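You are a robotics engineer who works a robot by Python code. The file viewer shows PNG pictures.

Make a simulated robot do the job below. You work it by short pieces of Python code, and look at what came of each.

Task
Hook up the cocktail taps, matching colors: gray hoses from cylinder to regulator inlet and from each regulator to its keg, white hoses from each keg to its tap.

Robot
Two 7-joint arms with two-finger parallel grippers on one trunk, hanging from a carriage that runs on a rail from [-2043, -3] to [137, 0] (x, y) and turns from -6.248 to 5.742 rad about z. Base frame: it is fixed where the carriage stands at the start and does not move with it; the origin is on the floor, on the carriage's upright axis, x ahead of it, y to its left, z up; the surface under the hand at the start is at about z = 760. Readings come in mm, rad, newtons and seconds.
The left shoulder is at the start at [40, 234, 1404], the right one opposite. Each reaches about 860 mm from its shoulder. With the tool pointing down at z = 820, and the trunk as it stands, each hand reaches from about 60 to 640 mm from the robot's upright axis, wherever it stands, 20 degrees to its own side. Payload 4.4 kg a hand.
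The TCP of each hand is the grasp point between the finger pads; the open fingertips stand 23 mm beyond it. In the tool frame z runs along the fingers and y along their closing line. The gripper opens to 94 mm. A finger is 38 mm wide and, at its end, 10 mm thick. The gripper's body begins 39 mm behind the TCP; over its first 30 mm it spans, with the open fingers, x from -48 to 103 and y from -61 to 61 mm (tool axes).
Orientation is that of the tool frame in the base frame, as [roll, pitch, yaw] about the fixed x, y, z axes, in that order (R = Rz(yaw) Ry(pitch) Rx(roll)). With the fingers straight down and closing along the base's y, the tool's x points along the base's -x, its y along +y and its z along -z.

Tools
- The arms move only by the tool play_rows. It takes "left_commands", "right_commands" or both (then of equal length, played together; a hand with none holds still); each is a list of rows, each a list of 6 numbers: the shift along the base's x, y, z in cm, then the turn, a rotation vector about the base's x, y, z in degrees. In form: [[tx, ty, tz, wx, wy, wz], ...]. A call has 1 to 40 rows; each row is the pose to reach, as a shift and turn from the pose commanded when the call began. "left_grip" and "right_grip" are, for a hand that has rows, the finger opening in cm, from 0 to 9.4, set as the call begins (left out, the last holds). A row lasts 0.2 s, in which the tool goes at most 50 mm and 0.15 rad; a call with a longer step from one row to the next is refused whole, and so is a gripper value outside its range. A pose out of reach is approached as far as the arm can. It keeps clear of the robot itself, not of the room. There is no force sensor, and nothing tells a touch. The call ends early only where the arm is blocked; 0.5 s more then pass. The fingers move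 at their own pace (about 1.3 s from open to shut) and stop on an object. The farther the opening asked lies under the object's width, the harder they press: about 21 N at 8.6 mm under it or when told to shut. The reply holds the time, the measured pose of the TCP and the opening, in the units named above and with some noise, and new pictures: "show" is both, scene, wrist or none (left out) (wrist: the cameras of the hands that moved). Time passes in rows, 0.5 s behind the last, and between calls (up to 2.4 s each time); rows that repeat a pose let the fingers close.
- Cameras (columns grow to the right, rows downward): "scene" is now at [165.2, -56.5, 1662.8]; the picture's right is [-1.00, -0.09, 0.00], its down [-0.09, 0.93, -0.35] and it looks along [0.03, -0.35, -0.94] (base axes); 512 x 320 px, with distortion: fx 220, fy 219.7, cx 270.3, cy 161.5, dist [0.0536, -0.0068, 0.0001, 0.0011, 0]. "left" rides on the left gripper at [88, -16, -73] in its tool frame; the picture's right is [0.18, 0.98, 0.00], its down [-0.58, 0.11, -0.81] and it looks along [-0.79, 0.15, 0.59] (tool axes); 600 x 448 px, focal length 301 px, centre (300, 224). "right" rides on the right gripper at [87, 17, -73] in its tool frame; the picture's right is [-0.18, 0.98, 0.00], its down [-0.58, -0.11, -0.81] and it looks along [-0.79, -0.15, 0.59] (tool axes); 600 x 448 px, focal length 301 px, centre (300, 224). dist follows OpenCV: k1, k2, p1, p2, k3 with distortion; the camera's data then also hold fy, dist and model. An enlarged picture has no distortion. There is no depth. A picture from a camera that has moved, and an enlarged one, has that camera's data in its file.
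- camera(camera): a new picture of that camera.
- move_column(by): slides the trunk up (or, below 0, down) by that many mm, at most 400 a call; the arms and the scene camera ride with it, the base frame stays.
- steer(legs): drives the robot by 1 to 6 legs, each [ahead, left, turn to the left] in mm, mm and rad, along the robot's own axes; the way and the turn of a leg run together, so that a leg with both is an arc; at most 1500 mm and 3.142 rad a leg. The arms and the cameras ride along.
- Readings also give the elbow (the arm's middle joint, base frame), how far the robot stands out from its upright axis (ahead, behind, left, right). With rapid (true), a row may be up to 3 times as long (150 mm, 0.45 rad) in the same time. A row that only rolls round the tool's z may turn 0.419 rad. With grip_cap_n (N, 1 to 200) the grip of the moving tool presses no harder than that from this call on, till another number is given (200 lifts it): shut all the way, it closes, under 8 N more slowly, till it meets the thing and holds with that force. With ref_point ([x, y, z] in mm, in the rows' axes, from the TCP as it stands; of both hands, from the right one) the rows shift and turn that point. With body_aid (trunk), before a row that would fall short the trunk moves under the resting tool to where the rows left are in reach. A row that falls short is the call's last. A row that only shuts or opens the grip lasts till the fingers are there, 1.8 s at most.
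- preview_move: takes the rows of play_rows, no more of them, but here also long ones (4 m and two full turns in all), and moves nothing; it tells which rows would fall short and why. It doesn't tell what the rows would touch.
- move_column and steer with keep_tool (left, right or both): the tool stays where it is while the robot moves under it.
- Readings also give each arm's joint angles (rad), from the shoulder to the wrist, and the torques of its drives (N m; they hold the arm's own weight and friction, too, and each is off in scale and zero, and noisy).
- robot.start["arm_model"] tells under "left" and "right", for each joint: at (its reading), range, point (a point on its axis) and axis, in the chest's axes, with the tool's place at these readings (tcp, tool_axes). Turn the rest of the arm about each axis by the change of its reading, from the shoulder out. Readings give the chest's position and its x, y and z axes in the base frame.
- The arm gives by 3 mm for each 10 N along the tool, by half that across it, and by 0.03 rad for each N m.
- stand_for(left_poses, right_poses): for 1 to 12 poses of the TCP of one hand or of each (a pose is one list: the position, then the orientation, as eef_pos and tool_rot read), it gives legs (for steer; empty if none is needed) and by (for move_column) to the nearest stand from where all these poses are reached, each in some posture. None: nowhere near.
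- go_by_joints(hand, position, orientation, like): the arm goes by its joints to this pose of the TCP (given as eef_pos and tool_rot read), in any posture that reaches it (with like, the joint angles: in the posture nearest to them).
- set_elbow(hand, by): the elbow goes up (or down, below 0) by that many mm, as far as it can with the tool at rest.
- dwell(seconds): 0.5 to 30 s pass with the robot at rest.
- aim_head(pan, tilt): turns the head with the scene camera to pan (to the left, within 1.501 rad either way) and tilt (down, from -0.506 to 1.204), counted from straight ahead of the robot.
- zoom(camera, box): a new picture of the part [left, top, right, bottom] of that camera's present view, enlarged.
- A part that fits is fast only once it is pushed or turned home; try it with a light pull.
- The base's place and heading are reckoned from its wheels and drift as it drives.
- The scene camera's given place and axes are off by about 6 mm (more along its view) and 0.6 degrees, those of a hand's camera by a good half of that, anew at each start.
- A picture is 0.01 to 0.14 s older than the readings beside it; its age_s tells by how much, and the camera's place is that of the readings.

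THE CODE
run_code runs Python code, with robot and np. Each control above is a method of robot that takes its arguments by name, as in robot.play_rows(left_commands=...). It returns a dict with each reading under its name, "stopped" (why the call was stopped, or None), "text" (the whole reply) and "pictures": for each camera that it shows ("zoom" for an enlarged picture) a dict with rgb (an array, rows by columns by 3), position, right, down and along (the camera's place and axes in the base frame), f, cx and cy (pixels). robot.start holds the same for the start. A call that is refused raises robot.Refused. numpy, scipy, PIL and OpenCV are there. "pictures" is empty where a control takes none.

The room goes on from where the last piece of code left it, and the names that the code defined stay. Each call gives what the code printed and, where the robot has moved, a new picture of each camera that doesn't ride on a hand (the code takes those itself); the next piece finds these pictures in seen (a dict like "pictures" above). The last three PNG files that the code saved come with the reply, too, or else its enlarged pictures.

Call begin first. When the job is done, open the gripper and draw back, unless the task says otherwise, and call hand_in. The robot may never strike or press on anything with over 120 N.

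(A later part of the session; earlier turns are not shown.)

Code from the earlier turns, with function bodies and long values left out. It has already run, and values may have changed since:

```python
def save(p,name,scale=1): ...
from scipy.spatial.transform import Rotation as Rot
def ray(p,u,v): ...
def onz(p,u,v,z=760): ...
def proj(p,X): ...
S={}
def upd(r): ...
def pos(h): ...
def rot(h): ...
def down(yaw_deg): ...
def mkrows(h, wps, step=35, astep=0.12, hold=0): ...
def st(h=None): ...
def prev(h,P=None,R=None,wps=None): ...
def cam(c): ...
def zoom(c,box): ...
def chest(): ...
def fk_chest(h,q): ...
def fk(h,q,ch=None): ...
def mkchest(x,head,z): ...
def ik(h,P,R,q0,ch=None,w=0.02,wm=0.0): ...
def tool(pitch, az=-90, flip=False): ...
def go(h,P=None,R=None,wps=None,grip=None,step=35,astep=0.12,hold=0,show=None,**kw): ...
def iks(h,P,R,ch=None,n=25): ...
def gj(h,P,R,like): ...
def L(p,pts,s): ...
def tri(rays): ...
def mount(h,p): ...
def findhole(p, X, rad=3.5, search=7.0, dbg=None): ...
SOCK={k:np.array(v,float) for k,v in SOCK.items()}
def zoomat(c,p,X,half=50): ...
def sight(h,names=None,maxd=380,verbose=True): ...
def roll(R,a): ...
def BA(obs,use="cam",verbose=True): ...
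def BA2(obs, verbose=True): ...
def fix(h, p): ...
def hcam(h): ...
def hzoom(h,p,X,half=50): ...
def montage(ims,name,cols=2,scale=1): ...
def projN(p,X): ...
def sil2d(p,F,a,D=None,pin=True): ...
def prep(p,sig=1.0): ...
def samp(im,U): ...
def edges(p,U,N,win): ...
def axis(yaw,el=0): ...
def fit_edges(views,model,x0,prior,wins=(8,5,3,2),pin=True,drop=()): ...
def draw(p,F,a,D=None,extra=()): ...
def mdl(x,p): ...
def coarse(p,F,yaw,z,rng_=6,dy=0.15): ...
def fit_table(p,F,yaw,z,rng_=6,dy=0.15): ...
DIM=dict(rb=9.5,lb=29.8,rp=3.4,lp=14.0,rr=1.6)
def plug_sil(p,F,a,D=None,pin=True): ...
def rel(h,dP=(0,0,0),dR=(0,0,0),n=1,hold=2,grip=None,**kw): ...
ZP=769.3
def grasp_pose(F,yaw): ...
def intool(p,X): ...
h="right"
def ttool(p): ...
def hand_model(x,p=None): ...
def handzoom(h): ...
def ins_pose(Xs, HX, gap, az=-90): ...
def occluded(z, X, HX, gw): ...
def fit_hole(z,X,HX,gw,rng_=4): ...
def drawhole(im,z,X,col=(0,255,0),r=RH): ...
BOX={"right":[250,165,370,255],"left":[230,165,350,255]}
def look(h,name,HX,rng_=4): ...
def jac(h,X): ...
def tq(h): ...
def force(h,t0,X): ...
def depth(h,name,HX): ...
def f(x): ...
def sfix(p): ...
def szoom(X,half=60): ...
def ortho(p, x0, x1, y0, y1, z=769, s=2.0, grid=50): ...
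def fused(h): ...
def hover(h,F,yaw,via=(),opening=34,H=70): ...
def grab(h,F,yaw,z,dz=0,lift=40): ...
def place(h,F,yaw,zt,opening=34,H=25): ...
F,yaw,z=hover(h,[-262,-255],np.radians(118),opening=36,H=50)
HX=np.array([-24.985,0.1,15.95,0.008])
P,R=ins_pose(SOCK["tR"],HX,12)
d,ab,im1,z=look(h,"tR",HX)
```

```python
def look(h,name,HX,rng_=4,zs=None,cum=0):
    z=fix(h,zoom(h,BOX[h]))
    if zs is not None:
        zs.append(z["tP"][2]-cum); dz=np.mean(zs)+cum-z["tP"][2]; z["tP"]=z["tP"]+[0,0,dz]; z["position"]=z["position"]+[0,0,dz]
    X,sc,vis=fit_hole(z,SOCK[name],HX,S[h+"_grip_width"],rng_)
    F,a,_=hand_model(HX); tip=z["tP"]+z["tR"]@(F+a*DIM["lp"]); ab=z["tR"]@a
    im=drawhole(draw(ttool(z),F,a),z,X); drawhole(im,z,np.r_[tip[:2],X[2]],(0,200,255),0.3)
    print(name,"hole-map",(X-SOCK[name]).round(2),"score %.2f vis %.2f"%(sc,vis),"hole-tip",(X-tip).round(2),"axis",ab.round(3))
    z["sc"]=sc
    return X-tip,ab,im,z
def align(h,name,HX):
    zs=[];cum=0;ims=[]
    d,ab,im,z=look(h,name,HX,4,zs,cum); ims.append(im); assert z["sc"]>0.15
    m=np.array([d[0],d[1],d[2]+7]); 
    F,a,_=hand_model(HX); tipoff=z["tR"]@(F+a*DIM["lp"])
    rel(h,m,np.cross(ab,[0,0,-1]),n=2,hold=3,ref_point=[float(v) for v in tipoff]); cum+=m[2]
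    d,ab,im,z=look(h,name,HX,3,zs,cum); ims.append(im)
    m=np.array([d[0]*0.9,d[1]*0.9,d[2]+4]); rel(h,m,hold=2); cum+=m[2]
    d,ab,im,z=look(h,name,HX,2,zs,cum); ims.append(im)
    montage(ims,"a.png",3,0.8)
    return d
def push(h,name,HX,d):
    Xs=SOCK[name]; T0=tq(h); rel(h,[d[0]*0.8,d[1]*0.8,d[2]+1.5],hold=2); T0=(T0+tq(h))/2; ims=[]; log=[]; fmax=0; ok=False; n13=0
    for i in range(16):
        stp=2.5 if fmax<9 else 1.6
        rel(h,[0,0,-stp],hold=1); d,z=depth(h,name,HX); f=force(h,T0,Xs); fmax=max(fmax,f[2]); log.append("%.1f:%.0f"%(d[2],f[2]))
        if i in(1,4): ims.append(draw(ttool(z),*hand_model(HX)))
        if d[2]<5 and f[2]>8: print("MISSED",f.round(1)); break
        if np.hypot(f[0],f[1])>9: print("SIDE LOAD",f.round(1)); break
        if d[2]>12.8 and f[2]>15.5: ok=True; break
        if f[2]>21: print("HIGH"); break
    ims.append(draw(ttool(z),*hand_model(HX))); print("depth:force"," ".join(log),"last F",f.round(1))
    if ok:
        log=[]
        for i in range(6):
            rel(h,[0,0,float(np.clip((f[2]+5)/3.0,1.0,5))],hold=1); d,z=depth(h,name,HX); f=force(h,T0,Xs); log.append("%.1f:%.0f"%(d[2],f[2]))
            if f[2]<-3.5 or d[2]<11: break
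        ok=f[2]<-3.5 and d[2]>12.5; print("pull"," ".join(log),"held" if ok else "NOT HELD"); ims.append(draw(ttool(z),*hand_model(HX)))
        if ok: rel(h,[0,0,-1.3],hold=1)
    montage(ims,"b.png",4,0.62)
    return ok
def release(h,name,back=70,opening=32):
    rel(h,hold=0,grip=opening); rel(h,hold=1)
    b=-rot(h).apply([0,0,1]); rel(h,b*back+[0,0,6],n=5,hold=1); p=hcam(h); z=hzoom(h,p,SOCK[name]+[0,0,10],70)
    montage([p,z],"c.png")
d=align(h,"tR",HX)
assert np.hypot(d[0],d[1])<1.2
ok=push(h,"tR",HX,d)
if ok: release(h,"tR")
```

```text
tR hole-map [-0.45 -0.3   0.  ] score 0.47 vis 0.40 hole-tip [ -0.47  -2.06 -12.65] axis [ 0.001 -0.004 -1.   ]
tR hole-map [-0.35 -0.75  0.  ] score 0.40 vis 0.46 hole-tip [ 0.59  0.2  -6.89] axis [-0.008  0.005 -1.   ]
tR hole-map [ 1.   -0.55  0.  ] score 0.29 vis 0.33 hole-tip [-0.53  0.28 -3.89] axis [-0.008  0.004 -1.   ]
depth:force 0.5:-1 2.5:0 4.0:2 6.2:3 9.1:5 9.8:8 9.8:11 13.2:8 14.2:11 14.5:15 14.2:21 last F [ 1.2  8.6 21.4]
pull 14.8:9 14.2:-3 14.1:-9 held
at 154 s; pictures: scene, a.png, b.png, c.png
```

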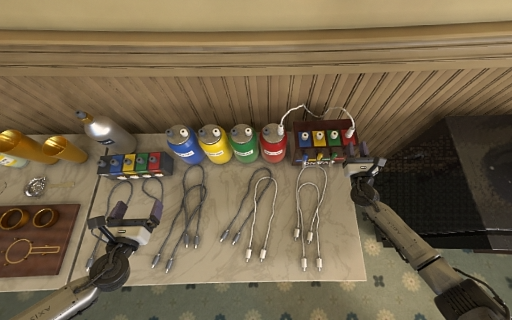

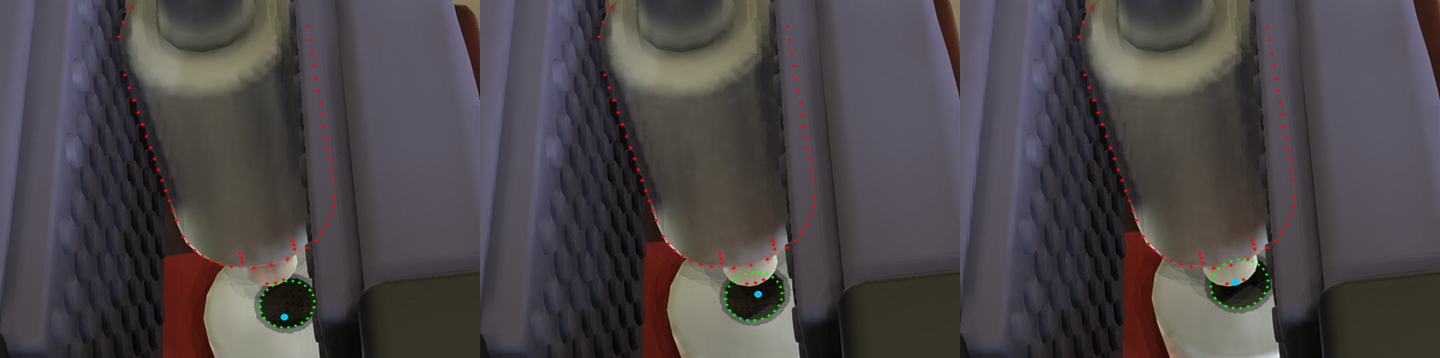

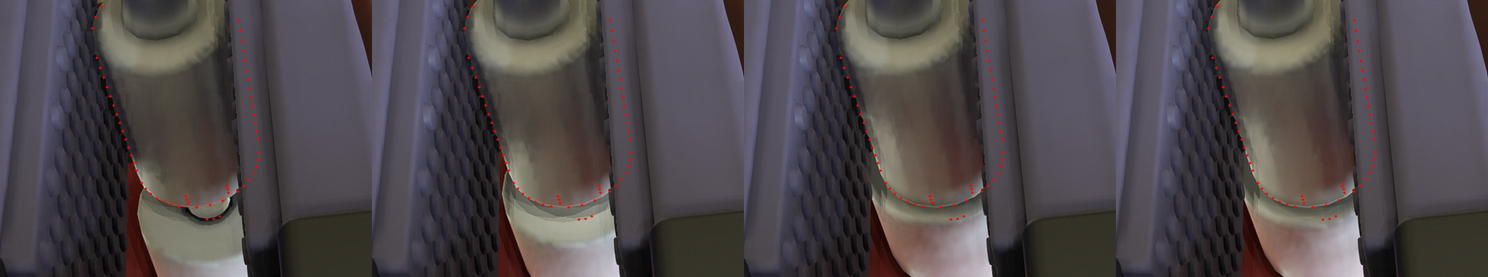

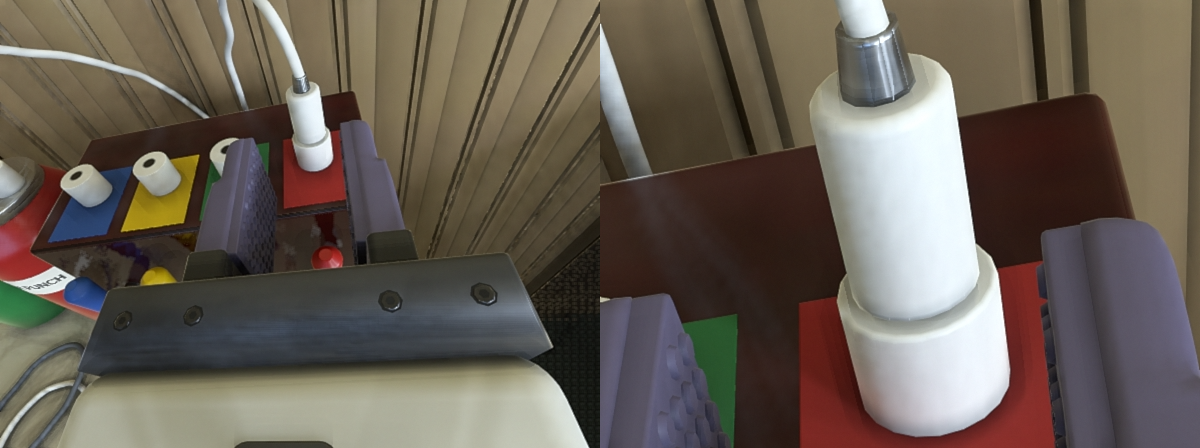

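```python
def push(h,name,HX,d):
    Xs=SOCK[name]; T0=tq(h); rel(h,[d[0]*0.8,d[1]*0.8,d[2]+1.5],hold=2); T0=(T0+tq(h))/2; ims=[]; log=[]; fmax=0; ok=False
    for i in range(17):
        stp=2.5 if fmax<7.5 else 1.4
        rel(h,[0,0,-stp],hold=1); d,z=depth(h,name,HX); f=force(h,T0,Xs); fmax=max(fmax,f[2]); log.append("%.1f:%.0f"%(d[2],f[2]))
        if i in(1,4): ims.append(draw(ttool(z),*hand_model(HX)))
        if d[2]<5 and f[2]>8: print("MISSED",f.round(1)); break
        if d[2]>12.8 and f[2]>14.5: ok=True; break
        if np.hypot(f[0],f[1])>9: print("SIDE LOAD",f.round(1)); break
        if f[2]>21: print("HIGH"); break
    ims.append(draw(ttool(z),*hand_model(HX))); print("depth:force"," ".join(log),"last F",f.round(1))
    if ok:
        log=[]
        for i in range(7):
            rel(h,[0,0,float(np.clip((f[2]+4)/4.0,0.8,4))],hold=1); d,z=depth(h,name,HX); f=force(h,T0,Xs); log.append("%.1f:%.0f"%(d[2],f[2]))
            if f[2]<-3 or d[2]<11: break
        ok=f[2]<-3 and d[2]>12.5; print("pull"," ".join(log),"held" if ok else "NOT HELD"); ims.append(draw(ttool(z),*hand_model(HX)))
        if ok: rel(h,[0,0,-1.0],hold=1)
    montage(ims,"b.png",4,0.62)
    return ok
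go(h,wps=[([-270,-430,1040],tool(5)),([-150,-320,960],tool(50))])
F,yaw,z=hover(h,[-97,-261],np.radians(79),opening=24)
```

```text
plug [ -96.6 -260.8  769.3] yaw 75.4 e 0.05 in tool [-23.6  -0.2  39.8] | free [ -96.42 -260.38  768.74    1.32   -0.01]
at 160 s; pictures: scene, a.png
```

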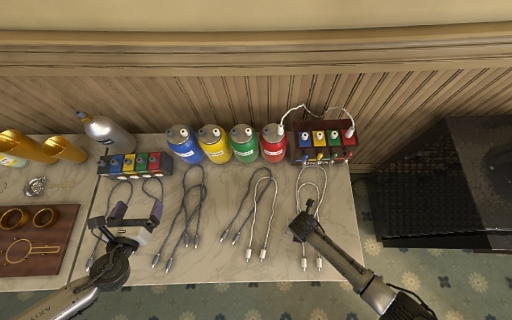

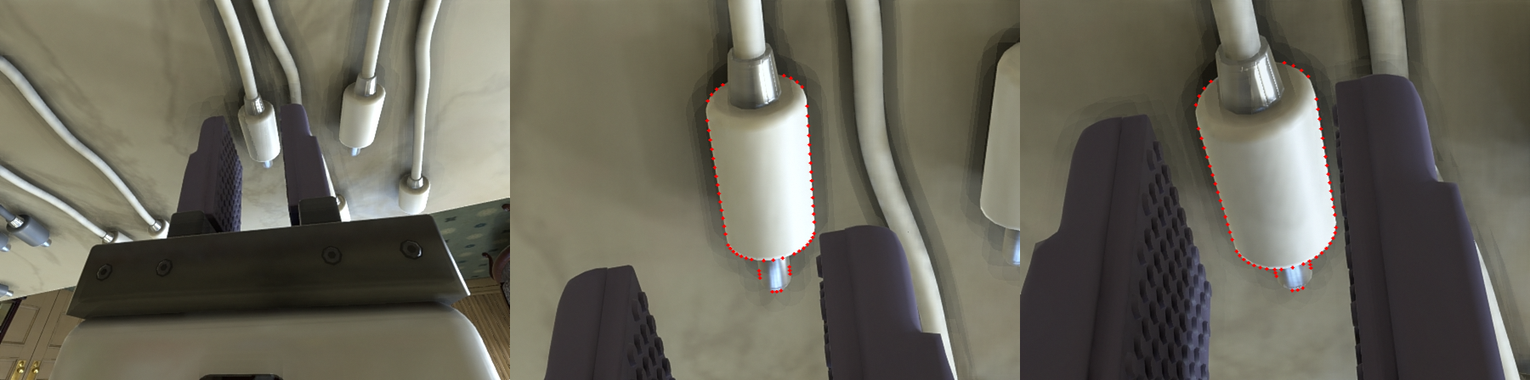

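```python
def nudge(h,F,yaw,z,side,dyaw=0):
    # fingers astride the plug, tips just above other hoses; shift along tool y by 'side'
    P,R=grasp_pose(F,yaw); rel(h,P+[0,0,5.5]-z["tP"],(R*Rot.from_matrix(z["tR"]).inv()).as_rotvec(),n=3,hold=2)
    s=R.apply([0,side,0]); rel(h,s,[0,0,dyaw],n=2+int(abs(side)/5),hold=2)
    rel(h,[0,0,18.5],n=2,hold=2); F=F+s*(1-2.5/abs(side)); yaw+=dyaw
    p=hcam(h); z=hzoom(h,p,F-axis(yaw)*10,90); F,yaw,e=fit_table(z,F,yaw,ZP,4,0.16)
    print("plug",F.round(1),"yaw %.1f"%np.degrees(yaw),"e %.2f"%e,"in tool",intool(z,F).round(1)); montage([p,draw(z,F,axis(yaw))],"a.png",2,0.85)
    return F,yaw,z
F,yaw,z=nudge(h,F,yaw,z,-10)
```

```text
plug [ -90.2 -262.1  769.3] yaw 73.8 e 0.95 in tool [-24.9   2.2  38.1]
at 164 s; pictures: scene, a.png
```

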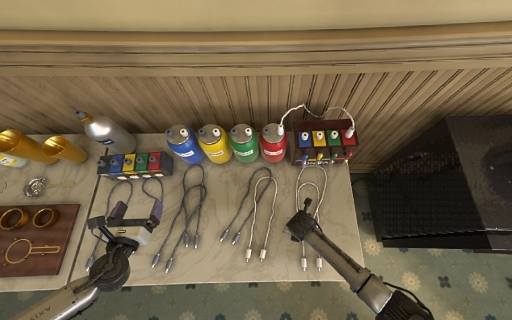

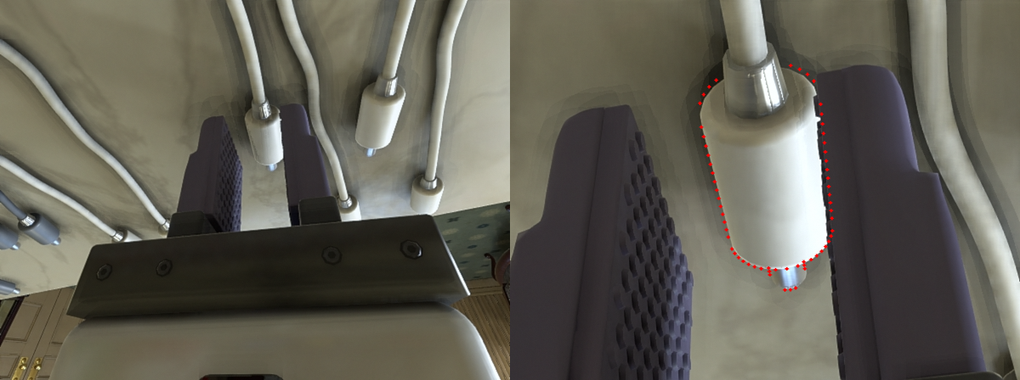

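```python
HX=grab(h,F,yaw,z)
```

```text
down: tcp z 783.9 F [ 0.6  0.2 -2.2] expected in tool [-25.    0.8  14.6]
in hand [-24.82    0.094  15.697   0.004] 0.12 lifted [-25.015   0.082  16.114   0.024] 0.22 grip 17.7
at 168 s; pictures: scene, b.png
```

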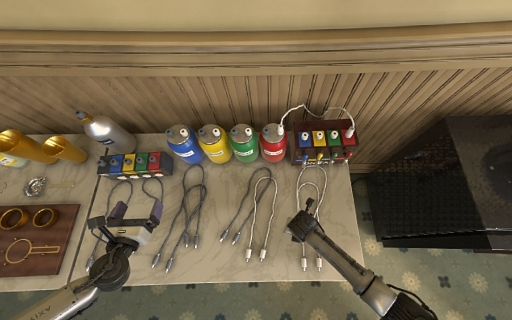

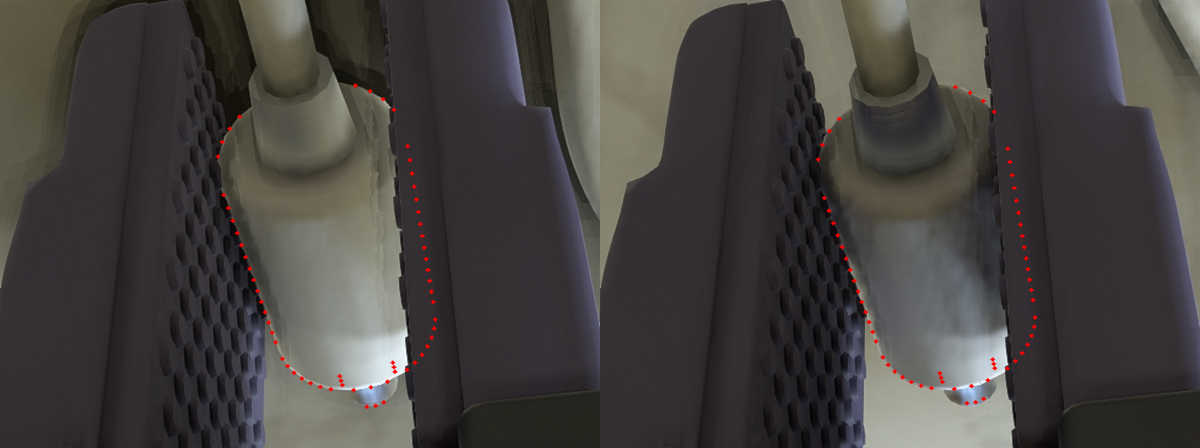

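```python
HX=np.array([-24.85,0.09,15.8,0.008]); P,R=ins_pose(SOCK["kGw"],HX,12)
w=[([-70,-260,930],tool(80,-100)),([60,-380,1040],tool(0)),([90,-480,1060],tool(0))]
prev(h,wps=w+[(P+[0,0,30],R),(P-[0,0,35],R)])
go(h,wps=w,step=30,hold=2); st(h)
save(szoom([-50,-430,900],100),"a.png",2); save(cam(h),"b.png")
```

```text
right hand would fall short: row 23 (row 23: the arm would meet the robot's body; short by 7.0 mm and 0.0 rad; the last pose is in reach with the trunk moved by -100.0 mm; with body_aid the robot looks for a place from which the rows are in reach)
right [  88.8 -481.  1058.7] [ 92.9 -89.8  -2.6] grip 17.7 q [0.349, -0.012, -1.199, 1.374, -1.272, -1.148, -1.518] elbow [-203.3, -178.7, 1106.7]
at 173 s; pictures: scene, a.png, b.png
```

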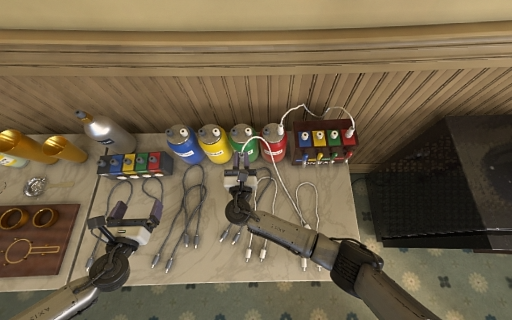

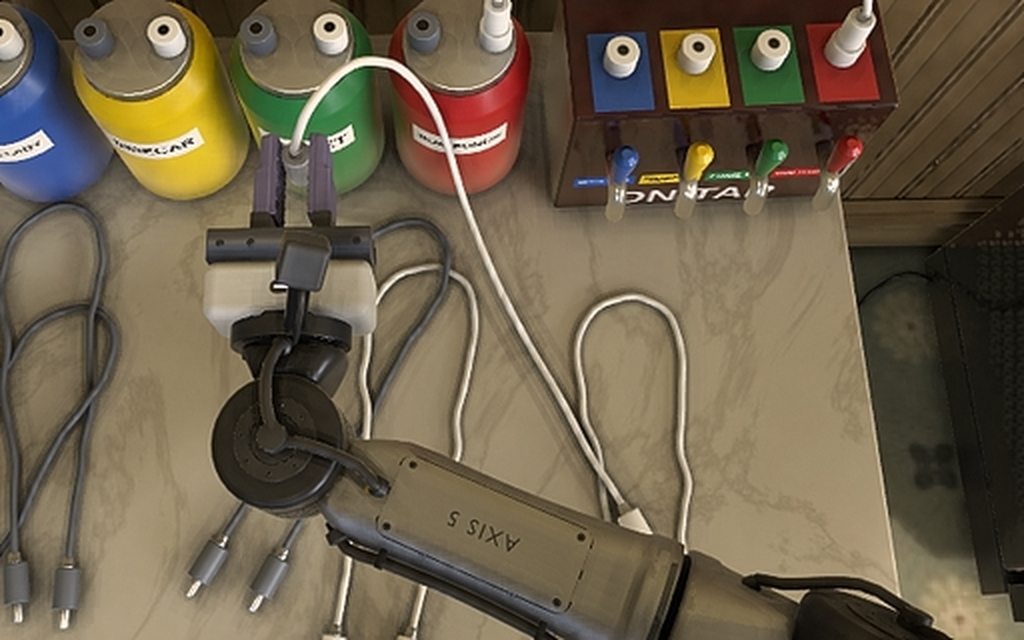

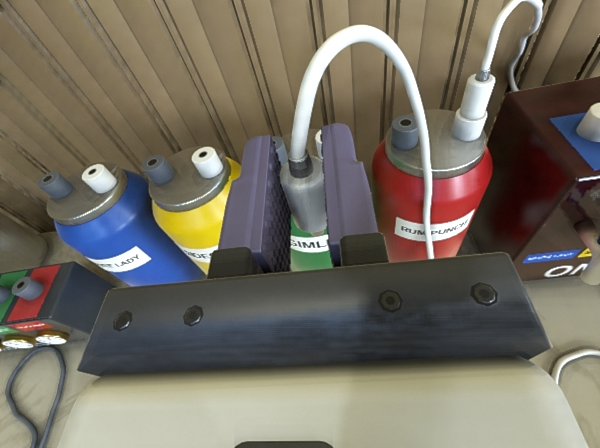

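```python
r=upd(robot.steer(legs=[[0,125,0]],keep_tool="right")); print(r["text"])
r=upd(robot.move_column(by=-50,keep_tool="both")); st(); print(S["robot x, y, heading"],S["chest position"])
prev(h,wps=[(P+[0,0,30],R),(P-[0,0,35],R)])
```

```text
time: 176.1
left_eef_pos: [504.0, -330.9, 1052.5]
left_tool_rot: [3.136, -1.223, -1.561]
left_grip_width: 93.9
left_joint angles: [-0.538, 1.124, -0.449, 2.112, -1.023, -0.752, -1.182]
left_joint torques: [1.03, 10.96, 5.52, 5.18, -0.77, -0.08, -0.02]
left_elbow: [688.5, 19.3, 1291.9]
right_eef_pos: [86.5, -480.2, 1058.1]
right_tool_rot: [1.641, -1.567, -0.068]
right_grip_width: 17.7
right_joint angles: [0.304, 0.293, -1.145, 1.644, -1.206, -1.089, -1.504]
right_joint torques: [10.93, -1.95, 3.56, 6.69, -0.98, -0.21, -0.06]
right_elbow: [-195.4, -158.6, 1107.5]
trunk travel left (down, up): [-590.0, 180.0]
robot x, y, heading: [119.7, 1.2, -1.579]
stands out: [504.0, 98.0, 650.0, 390.0]
chest position: [121.7, -0.2, 1453.7]
chest axes: [[-0.0098, -1.0, -0.0002], [1.0, -0.0098, 0.0001], [-0.0001, -0.0002, 1.0]]
head pan, tilt: [0.002, 1.201]
left [ 503.8 -330.8 1052.4] [179.7 -70.  -89.4] grip 93.9 q [-0.604, 1.26, -0.391, 2.251, -0.92, -0.843, -1.199] elbow [707.6, 2.6, 1283.9]
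right [  86.2 -480.7 1058.4] [ 81.3 -89.8   8.9] grip 17.7 q [0.319, 0.312, -1.115, 1.787, -1.112, -1.117, -1.655] elbow [-203.5, -162.2, 1060.9]
[119.8, 1.2, -1.579] [121.9, 0.8, 1406.2]
every row is in reach
at 178 s; pictures: scene
```

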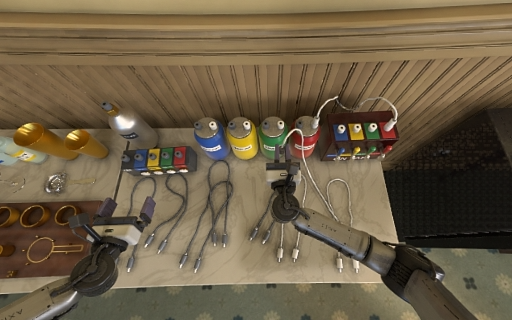

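```python
def drift(h,names):
    p=hcam(h); D=[]
    for n in names:
        z=hzoom(h,p,SOCK[n]); b=findhole(z,SOCK[n])
        if b: X=onz(z,b[1],b[2],SOCK[n][2]); D.append(X-SOCK[n]); print(n,(X-SOCK[n]).round(2),round(b[0],2))
    return np.array(D)
D=drift(h,["kBw","kYg","kYw","kRg"])
```

```text
kBw [-0.74  0.71  0.  ] 0.71
kYw [-0.16  0.62  0.  ] 0.79
kRg [0.23 0.23 0.  ] 0.39
at 178 s; pictures: 398_zoom.png, 399_zoom.png, 400_zoom.png
```

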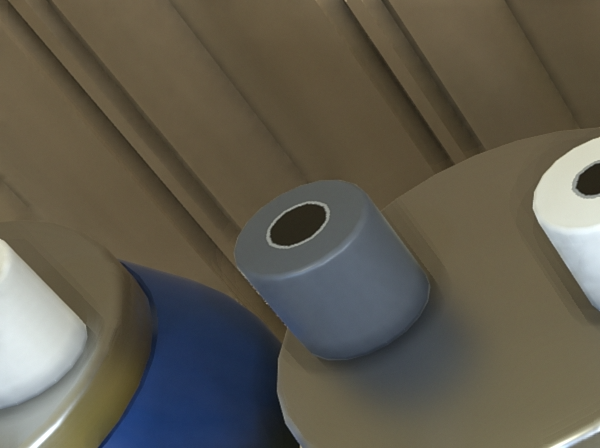

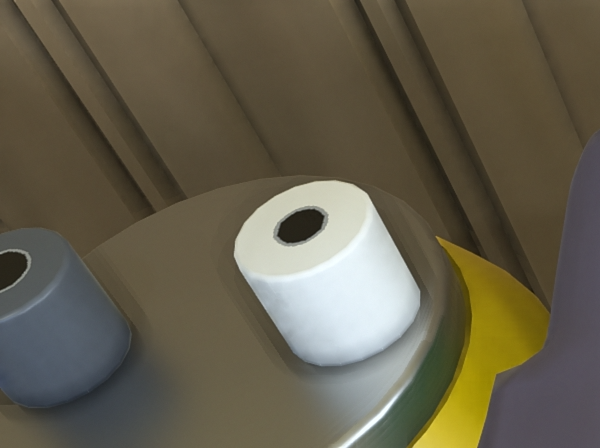

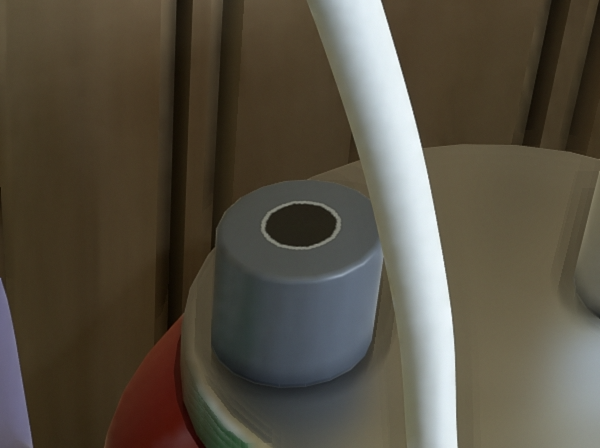

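```python
def approach(h,name,HX,via=(),az=-90):
    P,R=ins_pose(SOCK[name],HX,13,az)
    go(h,wps=list(via)+[(P+[0,0,22],R),(P,R)],step=25,hold=3)
    d,ab,im1,z=look(h,name,HX); montage([cam(h),im1],"d.png"); return d,z
def plug_in(h,name,HX,back=70):
    d=align(h,name,HX)
    if np.hypot(d[0],d[1])>1.3: print("not aligned"); return False
    ok=push(h,name,HX,d)
    if ok: release(h,name,back)
    return ok
d,z=approach(h,"kGw",HX,via=[([100,-600,1060],tool(0))])
```

```text
kGw hole-map [1.   0.15 0.  ] score 0.48 vis 0.50 hole-tip [  0.79  -1.77 -13.82] axis [-0.001 -0.004 -1.   ]
at 180 s; pictures: scene, d.png
```

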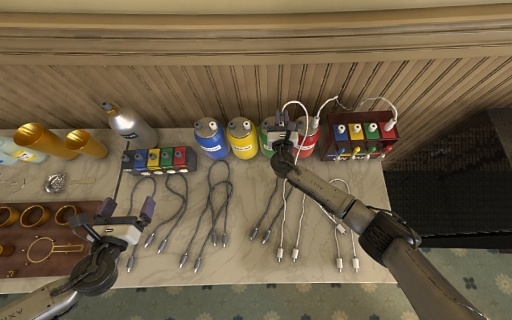

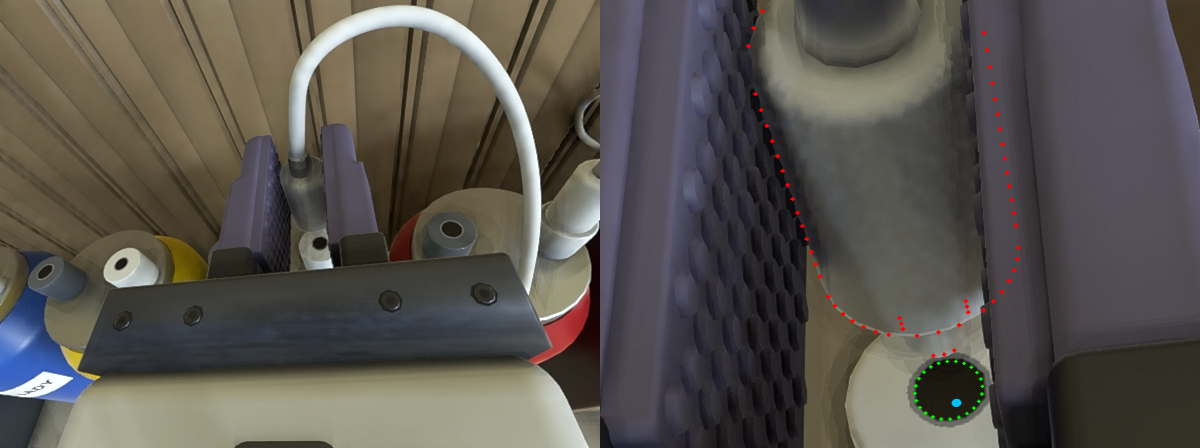

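```python
ok=plug_in(h,"kGw",HX)
```

```text
kGw hole-map [1.   0.15 0.  ] score 0.48 vis 0.50 hole-tip [  0.79  -1.77 -13.82] axis [-0.001 -0.004 -1.   ]
kGw hole-map [0.65 0.55 0.  ] score 0.44 vis 0.35 hole-tip [-0.3  -0.55 -6.28] axis [-0.003  0.008 -1.   ]
kGw hole-map [ 0.85 -0.95  0.  ] score 0.44 vis 0.42 hole-tip [ 0.25  0.8  -4.04] axis [-0.003  0.005 -1.   ]
depth:force 1.7:-0 3.8:2 3.9:4 8.0:4 8.9:6 9.9:11 10.4:13 12.6:10 14.1:9 14.1:14 14.2:15 last F [-0.6  4.2 14.8]
pull 14.5:7 14.0:-2 14.5:-6 held
at 193 s; pictures: scene, a.png, b.png, c.png
```

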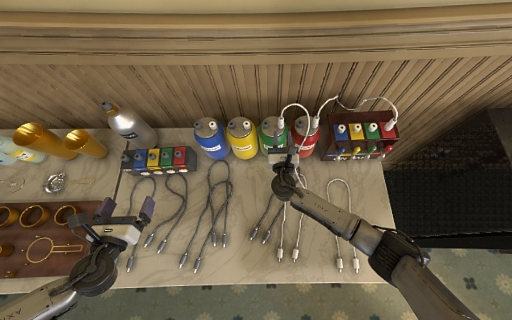

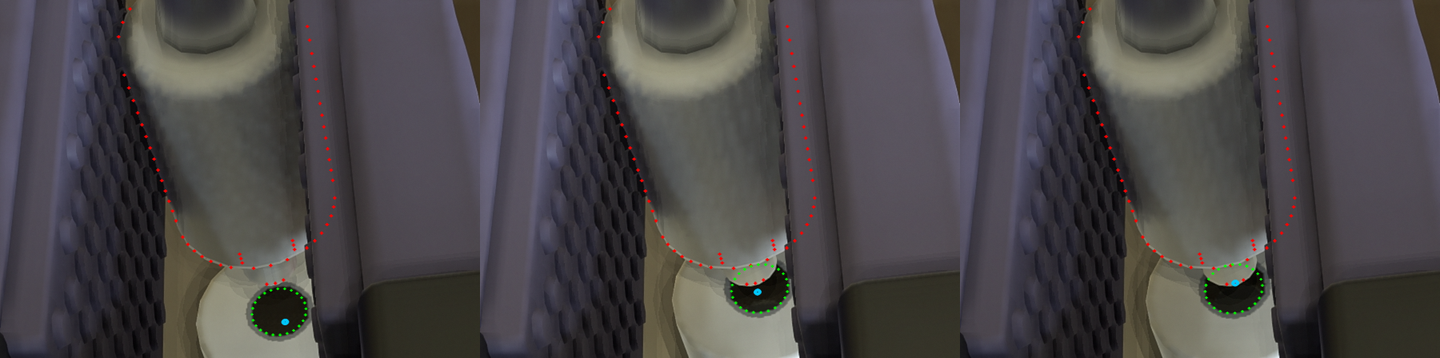

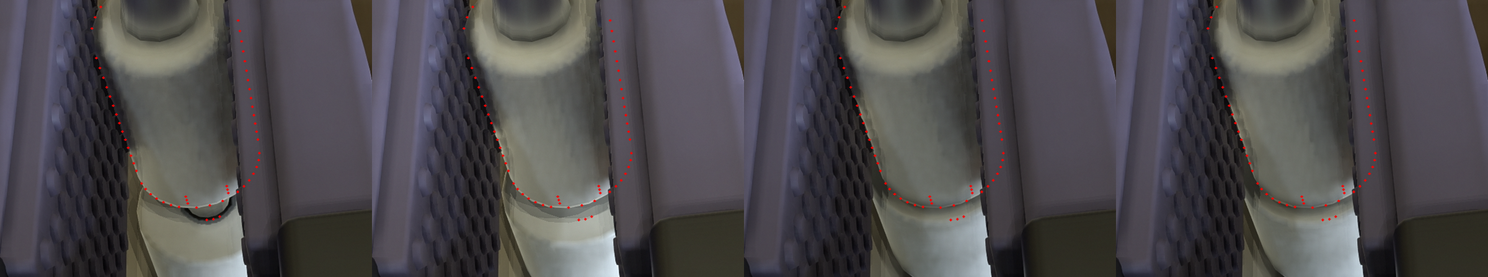

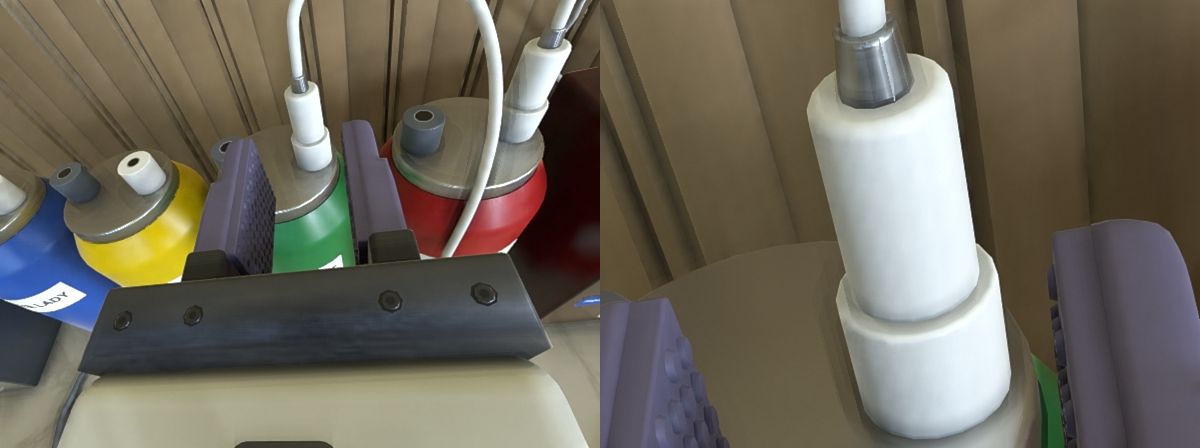

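```python
go(h,wps=[([70,-450,1040],tool(0)),([-260,-330,1060],tool(30))],hold=1)
z=szoom([-60,-340,769],85); save({"rgb":ortho(z,-280,220,-520,-130,s=2.0)},"a.png")
```

```text
at 197 s; pictures: scene, a.png
```

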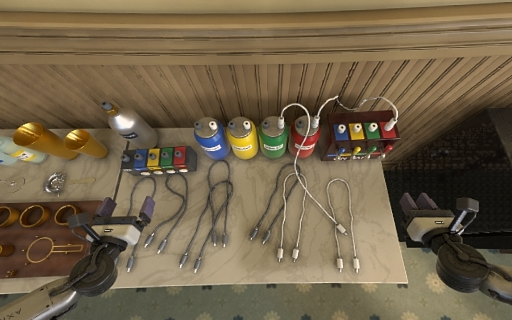

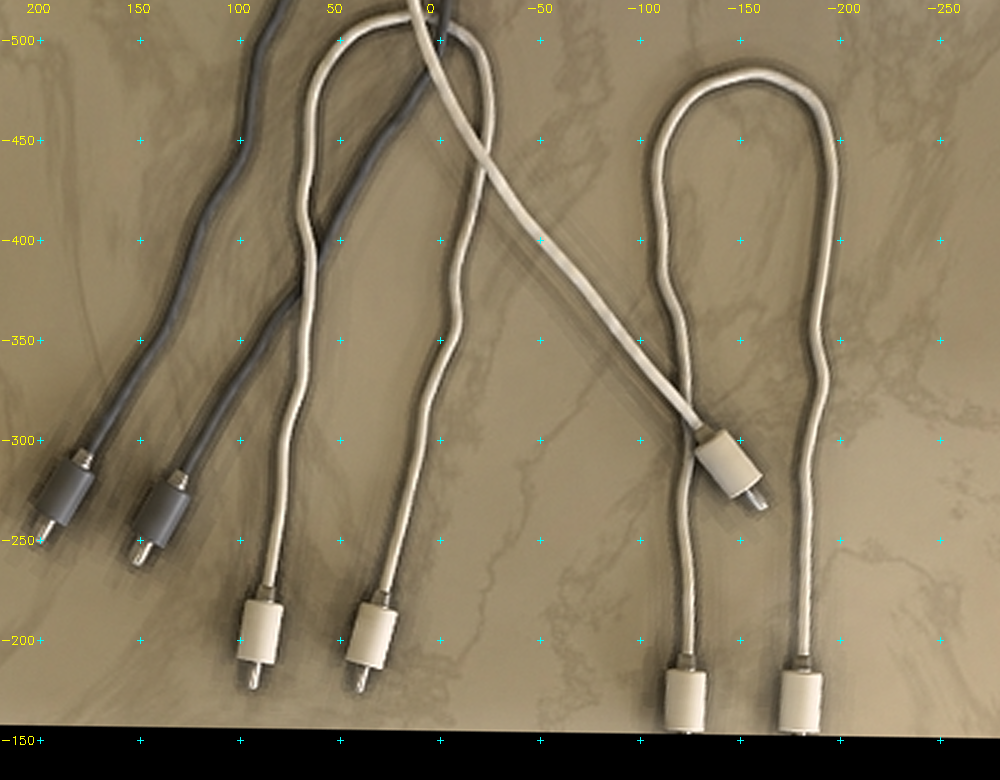

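```python
F,yaw,z=hover(h,[-153,-277],np.radians(132),via=[([-170,-300,950],tool(70,-60))],opening=28)
HX=grab(h,F,yaw,z,dz=4.5,lift=20)
assert S[h+"_grip_width"]>15
place(h,[-68,-275],np.radians(105),790.5)
F,yaw,z=hover(h,[-68,-275],np.radians(105),opening=34,H=50)
```

```text
!! off target [ 2.1 -4.7 -2.5] 
plug [-152.2 -275.2  769.3] yaw 128.7 e 0.03 in tool [-23.5   0.5  40.3] | free [-152.33 -274.96  769.      2.25    0.  ]
down: tcp z 788.5 F [ 0.3 -0.5 -1.3] expected in tool [-23.3   0.4  19.3]
in hand [-24.355   0.052  20.362  -0.005] 0.10 lifted [-24.792   0.002  20.644  -0.002] 0.08 grip 17.6
plug [ -69.7 -273.6  769.3] yaw 106.3 e 0.48 in tool [-24.7   0.9  39.5] | free [ -69.72 -273.2   768.78    1.85   -0.01]
at 213 s; pictures: scene, b.png, a.png
```

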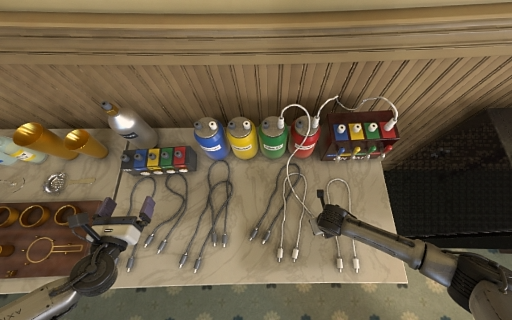

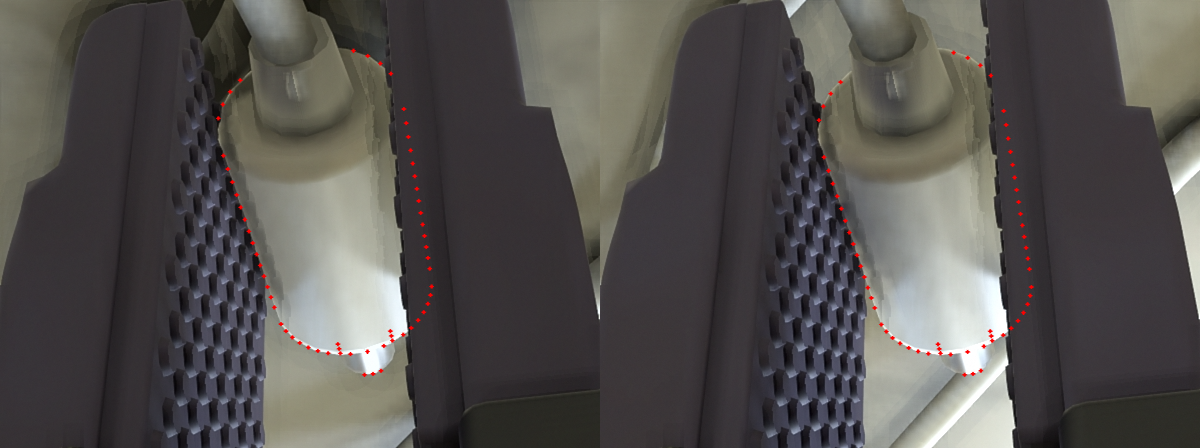

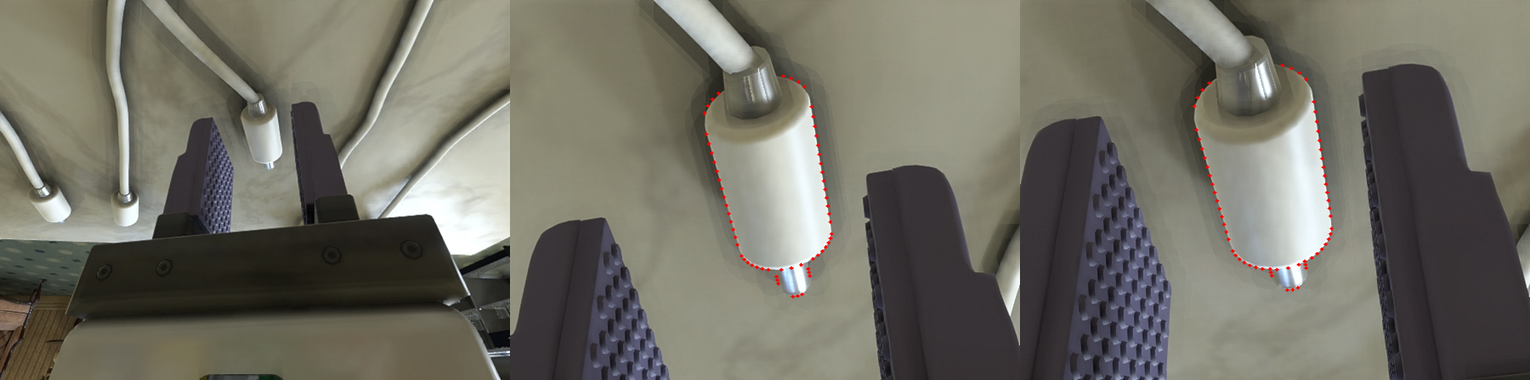

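```python
def grab2(h,F,yaw,z,**k):
    xx=grab(h,F,yaw,z,**k); xx=xx.copy(); xx[3]=np.clip(xx[3],-0.03,0.03)*0.5; return xx
HX=grab2(h,F,yaw,z)
w=[([-90,-290,950],tool(75,-80)),([-200,-380,1150],tool(15,-85)),([-290,-490,1250],tool(0,-90))]
prev(h,wps=w+[([-320,-600,1250],tool(0))])
go(h,wps=w,step=30,hold=3); st(h)
save(szoom([-100,-560,1100],100),"a.png",2); save(cam(h),"c.png")
```

```text
down: tcp z 784.3 F [-1.  -0.2  1.8] expected in tool [-25.   -1.3  15. ]
in hand [-25.406   0.112  15.577   0.001] 0.08 lifted [-25.717   0.078  15.824   0.008] 0.16 grip 17.5
every row is in reach
right [-288.  -492.3 1249.2] [-163.5  -89.8 -106.2] grip 17.5 q [0.274, 1.415, -0.684, 2.208, -0.611, -0.764, -1.239] elbow [-481.4, -78.4, 1335.8]
at 223 s; pictures: scene, b.png, a.png, c.png
```

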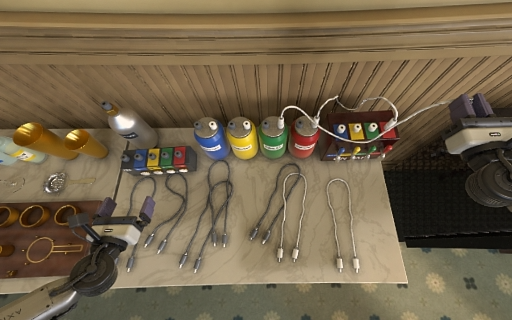

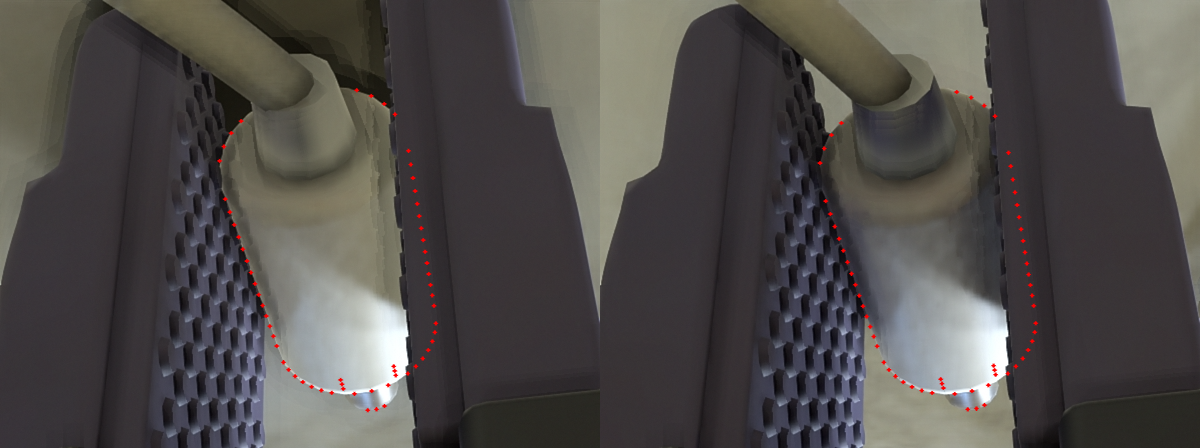

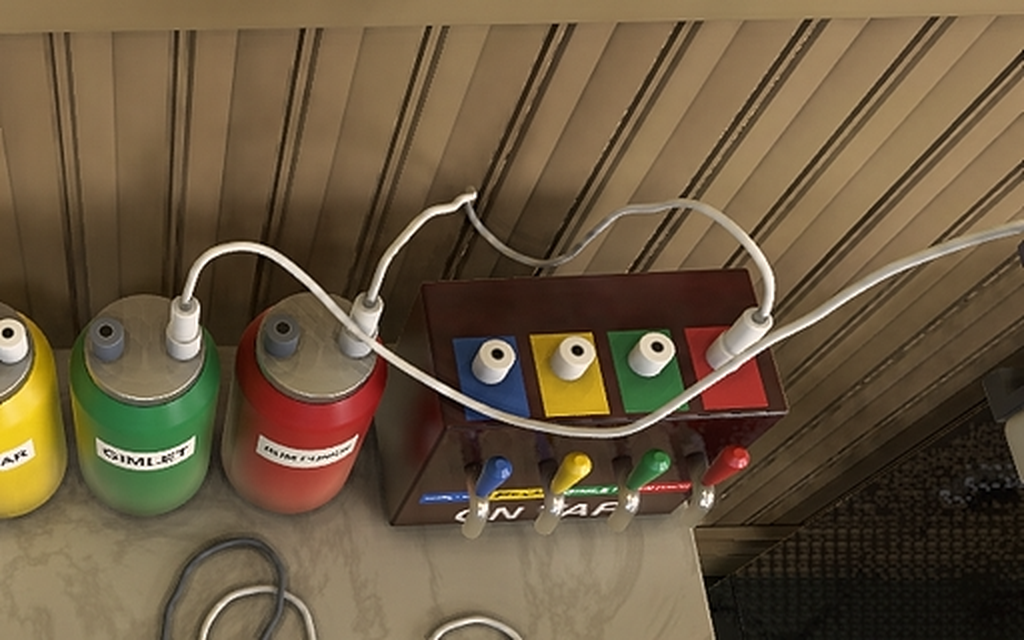

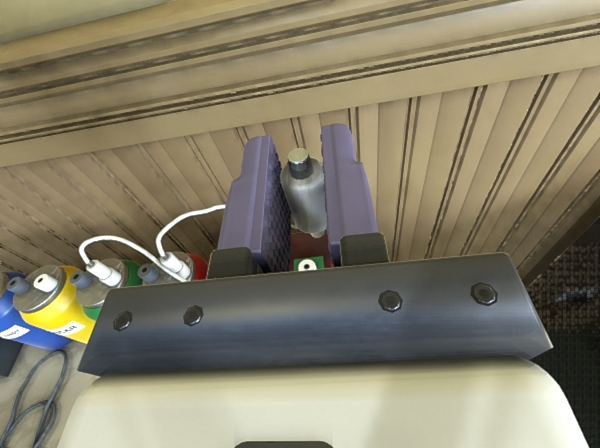

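```python
r=upd(robot.aim_head(pan=-0.6,tilt=0.9)); 
za=szoom(pos(h)+[0,-15,0],50); save(za,"a.png",2)
zb=zoom(h,[150,80,420,280]); save(zb,"b.png",1.5); print(tq(h))
```

```text
[ 9.3  14.31  8.65  2.13 -0.66 -0.31 -0.02]
at 225 s; pictures: scene, a.png, b.png
```

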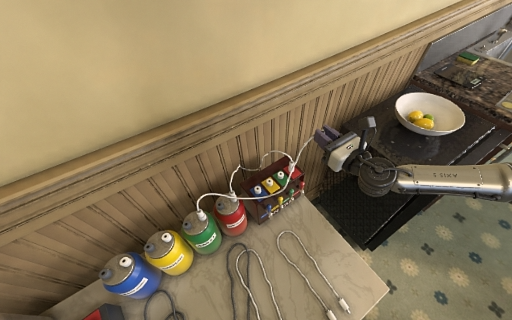

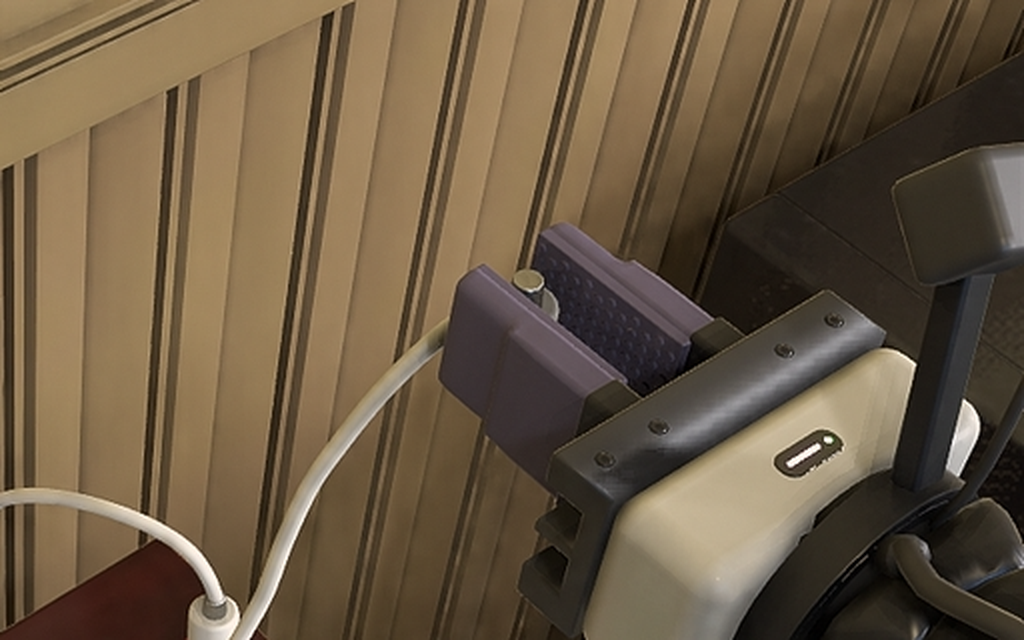

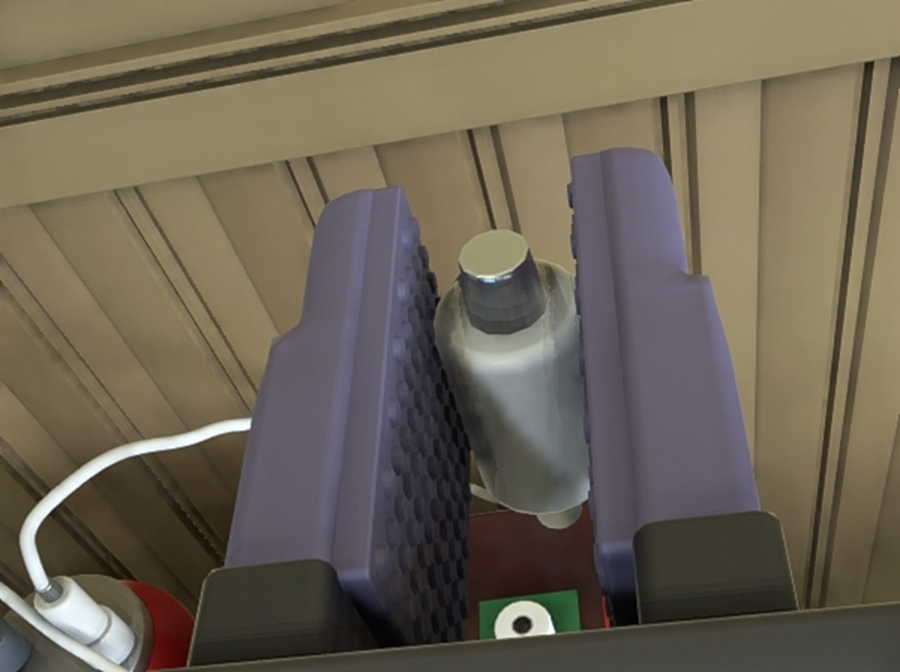

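```python
prev("left",[100,-560,1250],tool(-15,-175))
prev("left",[150,-520,1220],tool(-10,-160))
```

```text
every row is in reach
every row is in reach
at 225 s; pictures: scene
```

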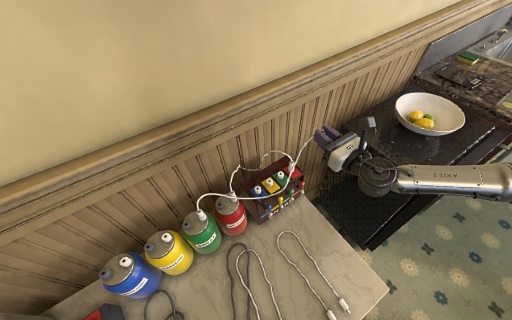

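```python
go("left",wps=[([400,-400,1200],tool(0,-120)),([80,-560,1270],tool(-20,-185))],hold=2); st("left")
p=hcam("left"); save(p,"a.png",1.5); save(hzoom("left",p,pos("right")+[0,-15,-10],60),"b.png",1.5)
```

```text
left [  80.4 -559.  1270.8] [ -0.3 -69.8  -4.6] grip 93.9 q [0.721, 0.192, -0.653, 1.398, -0.778, 0.965, -1.431] elbow [405.7, -306.1, 1141.0]
at 229 s; pictures: scene, a.png, b.png
```

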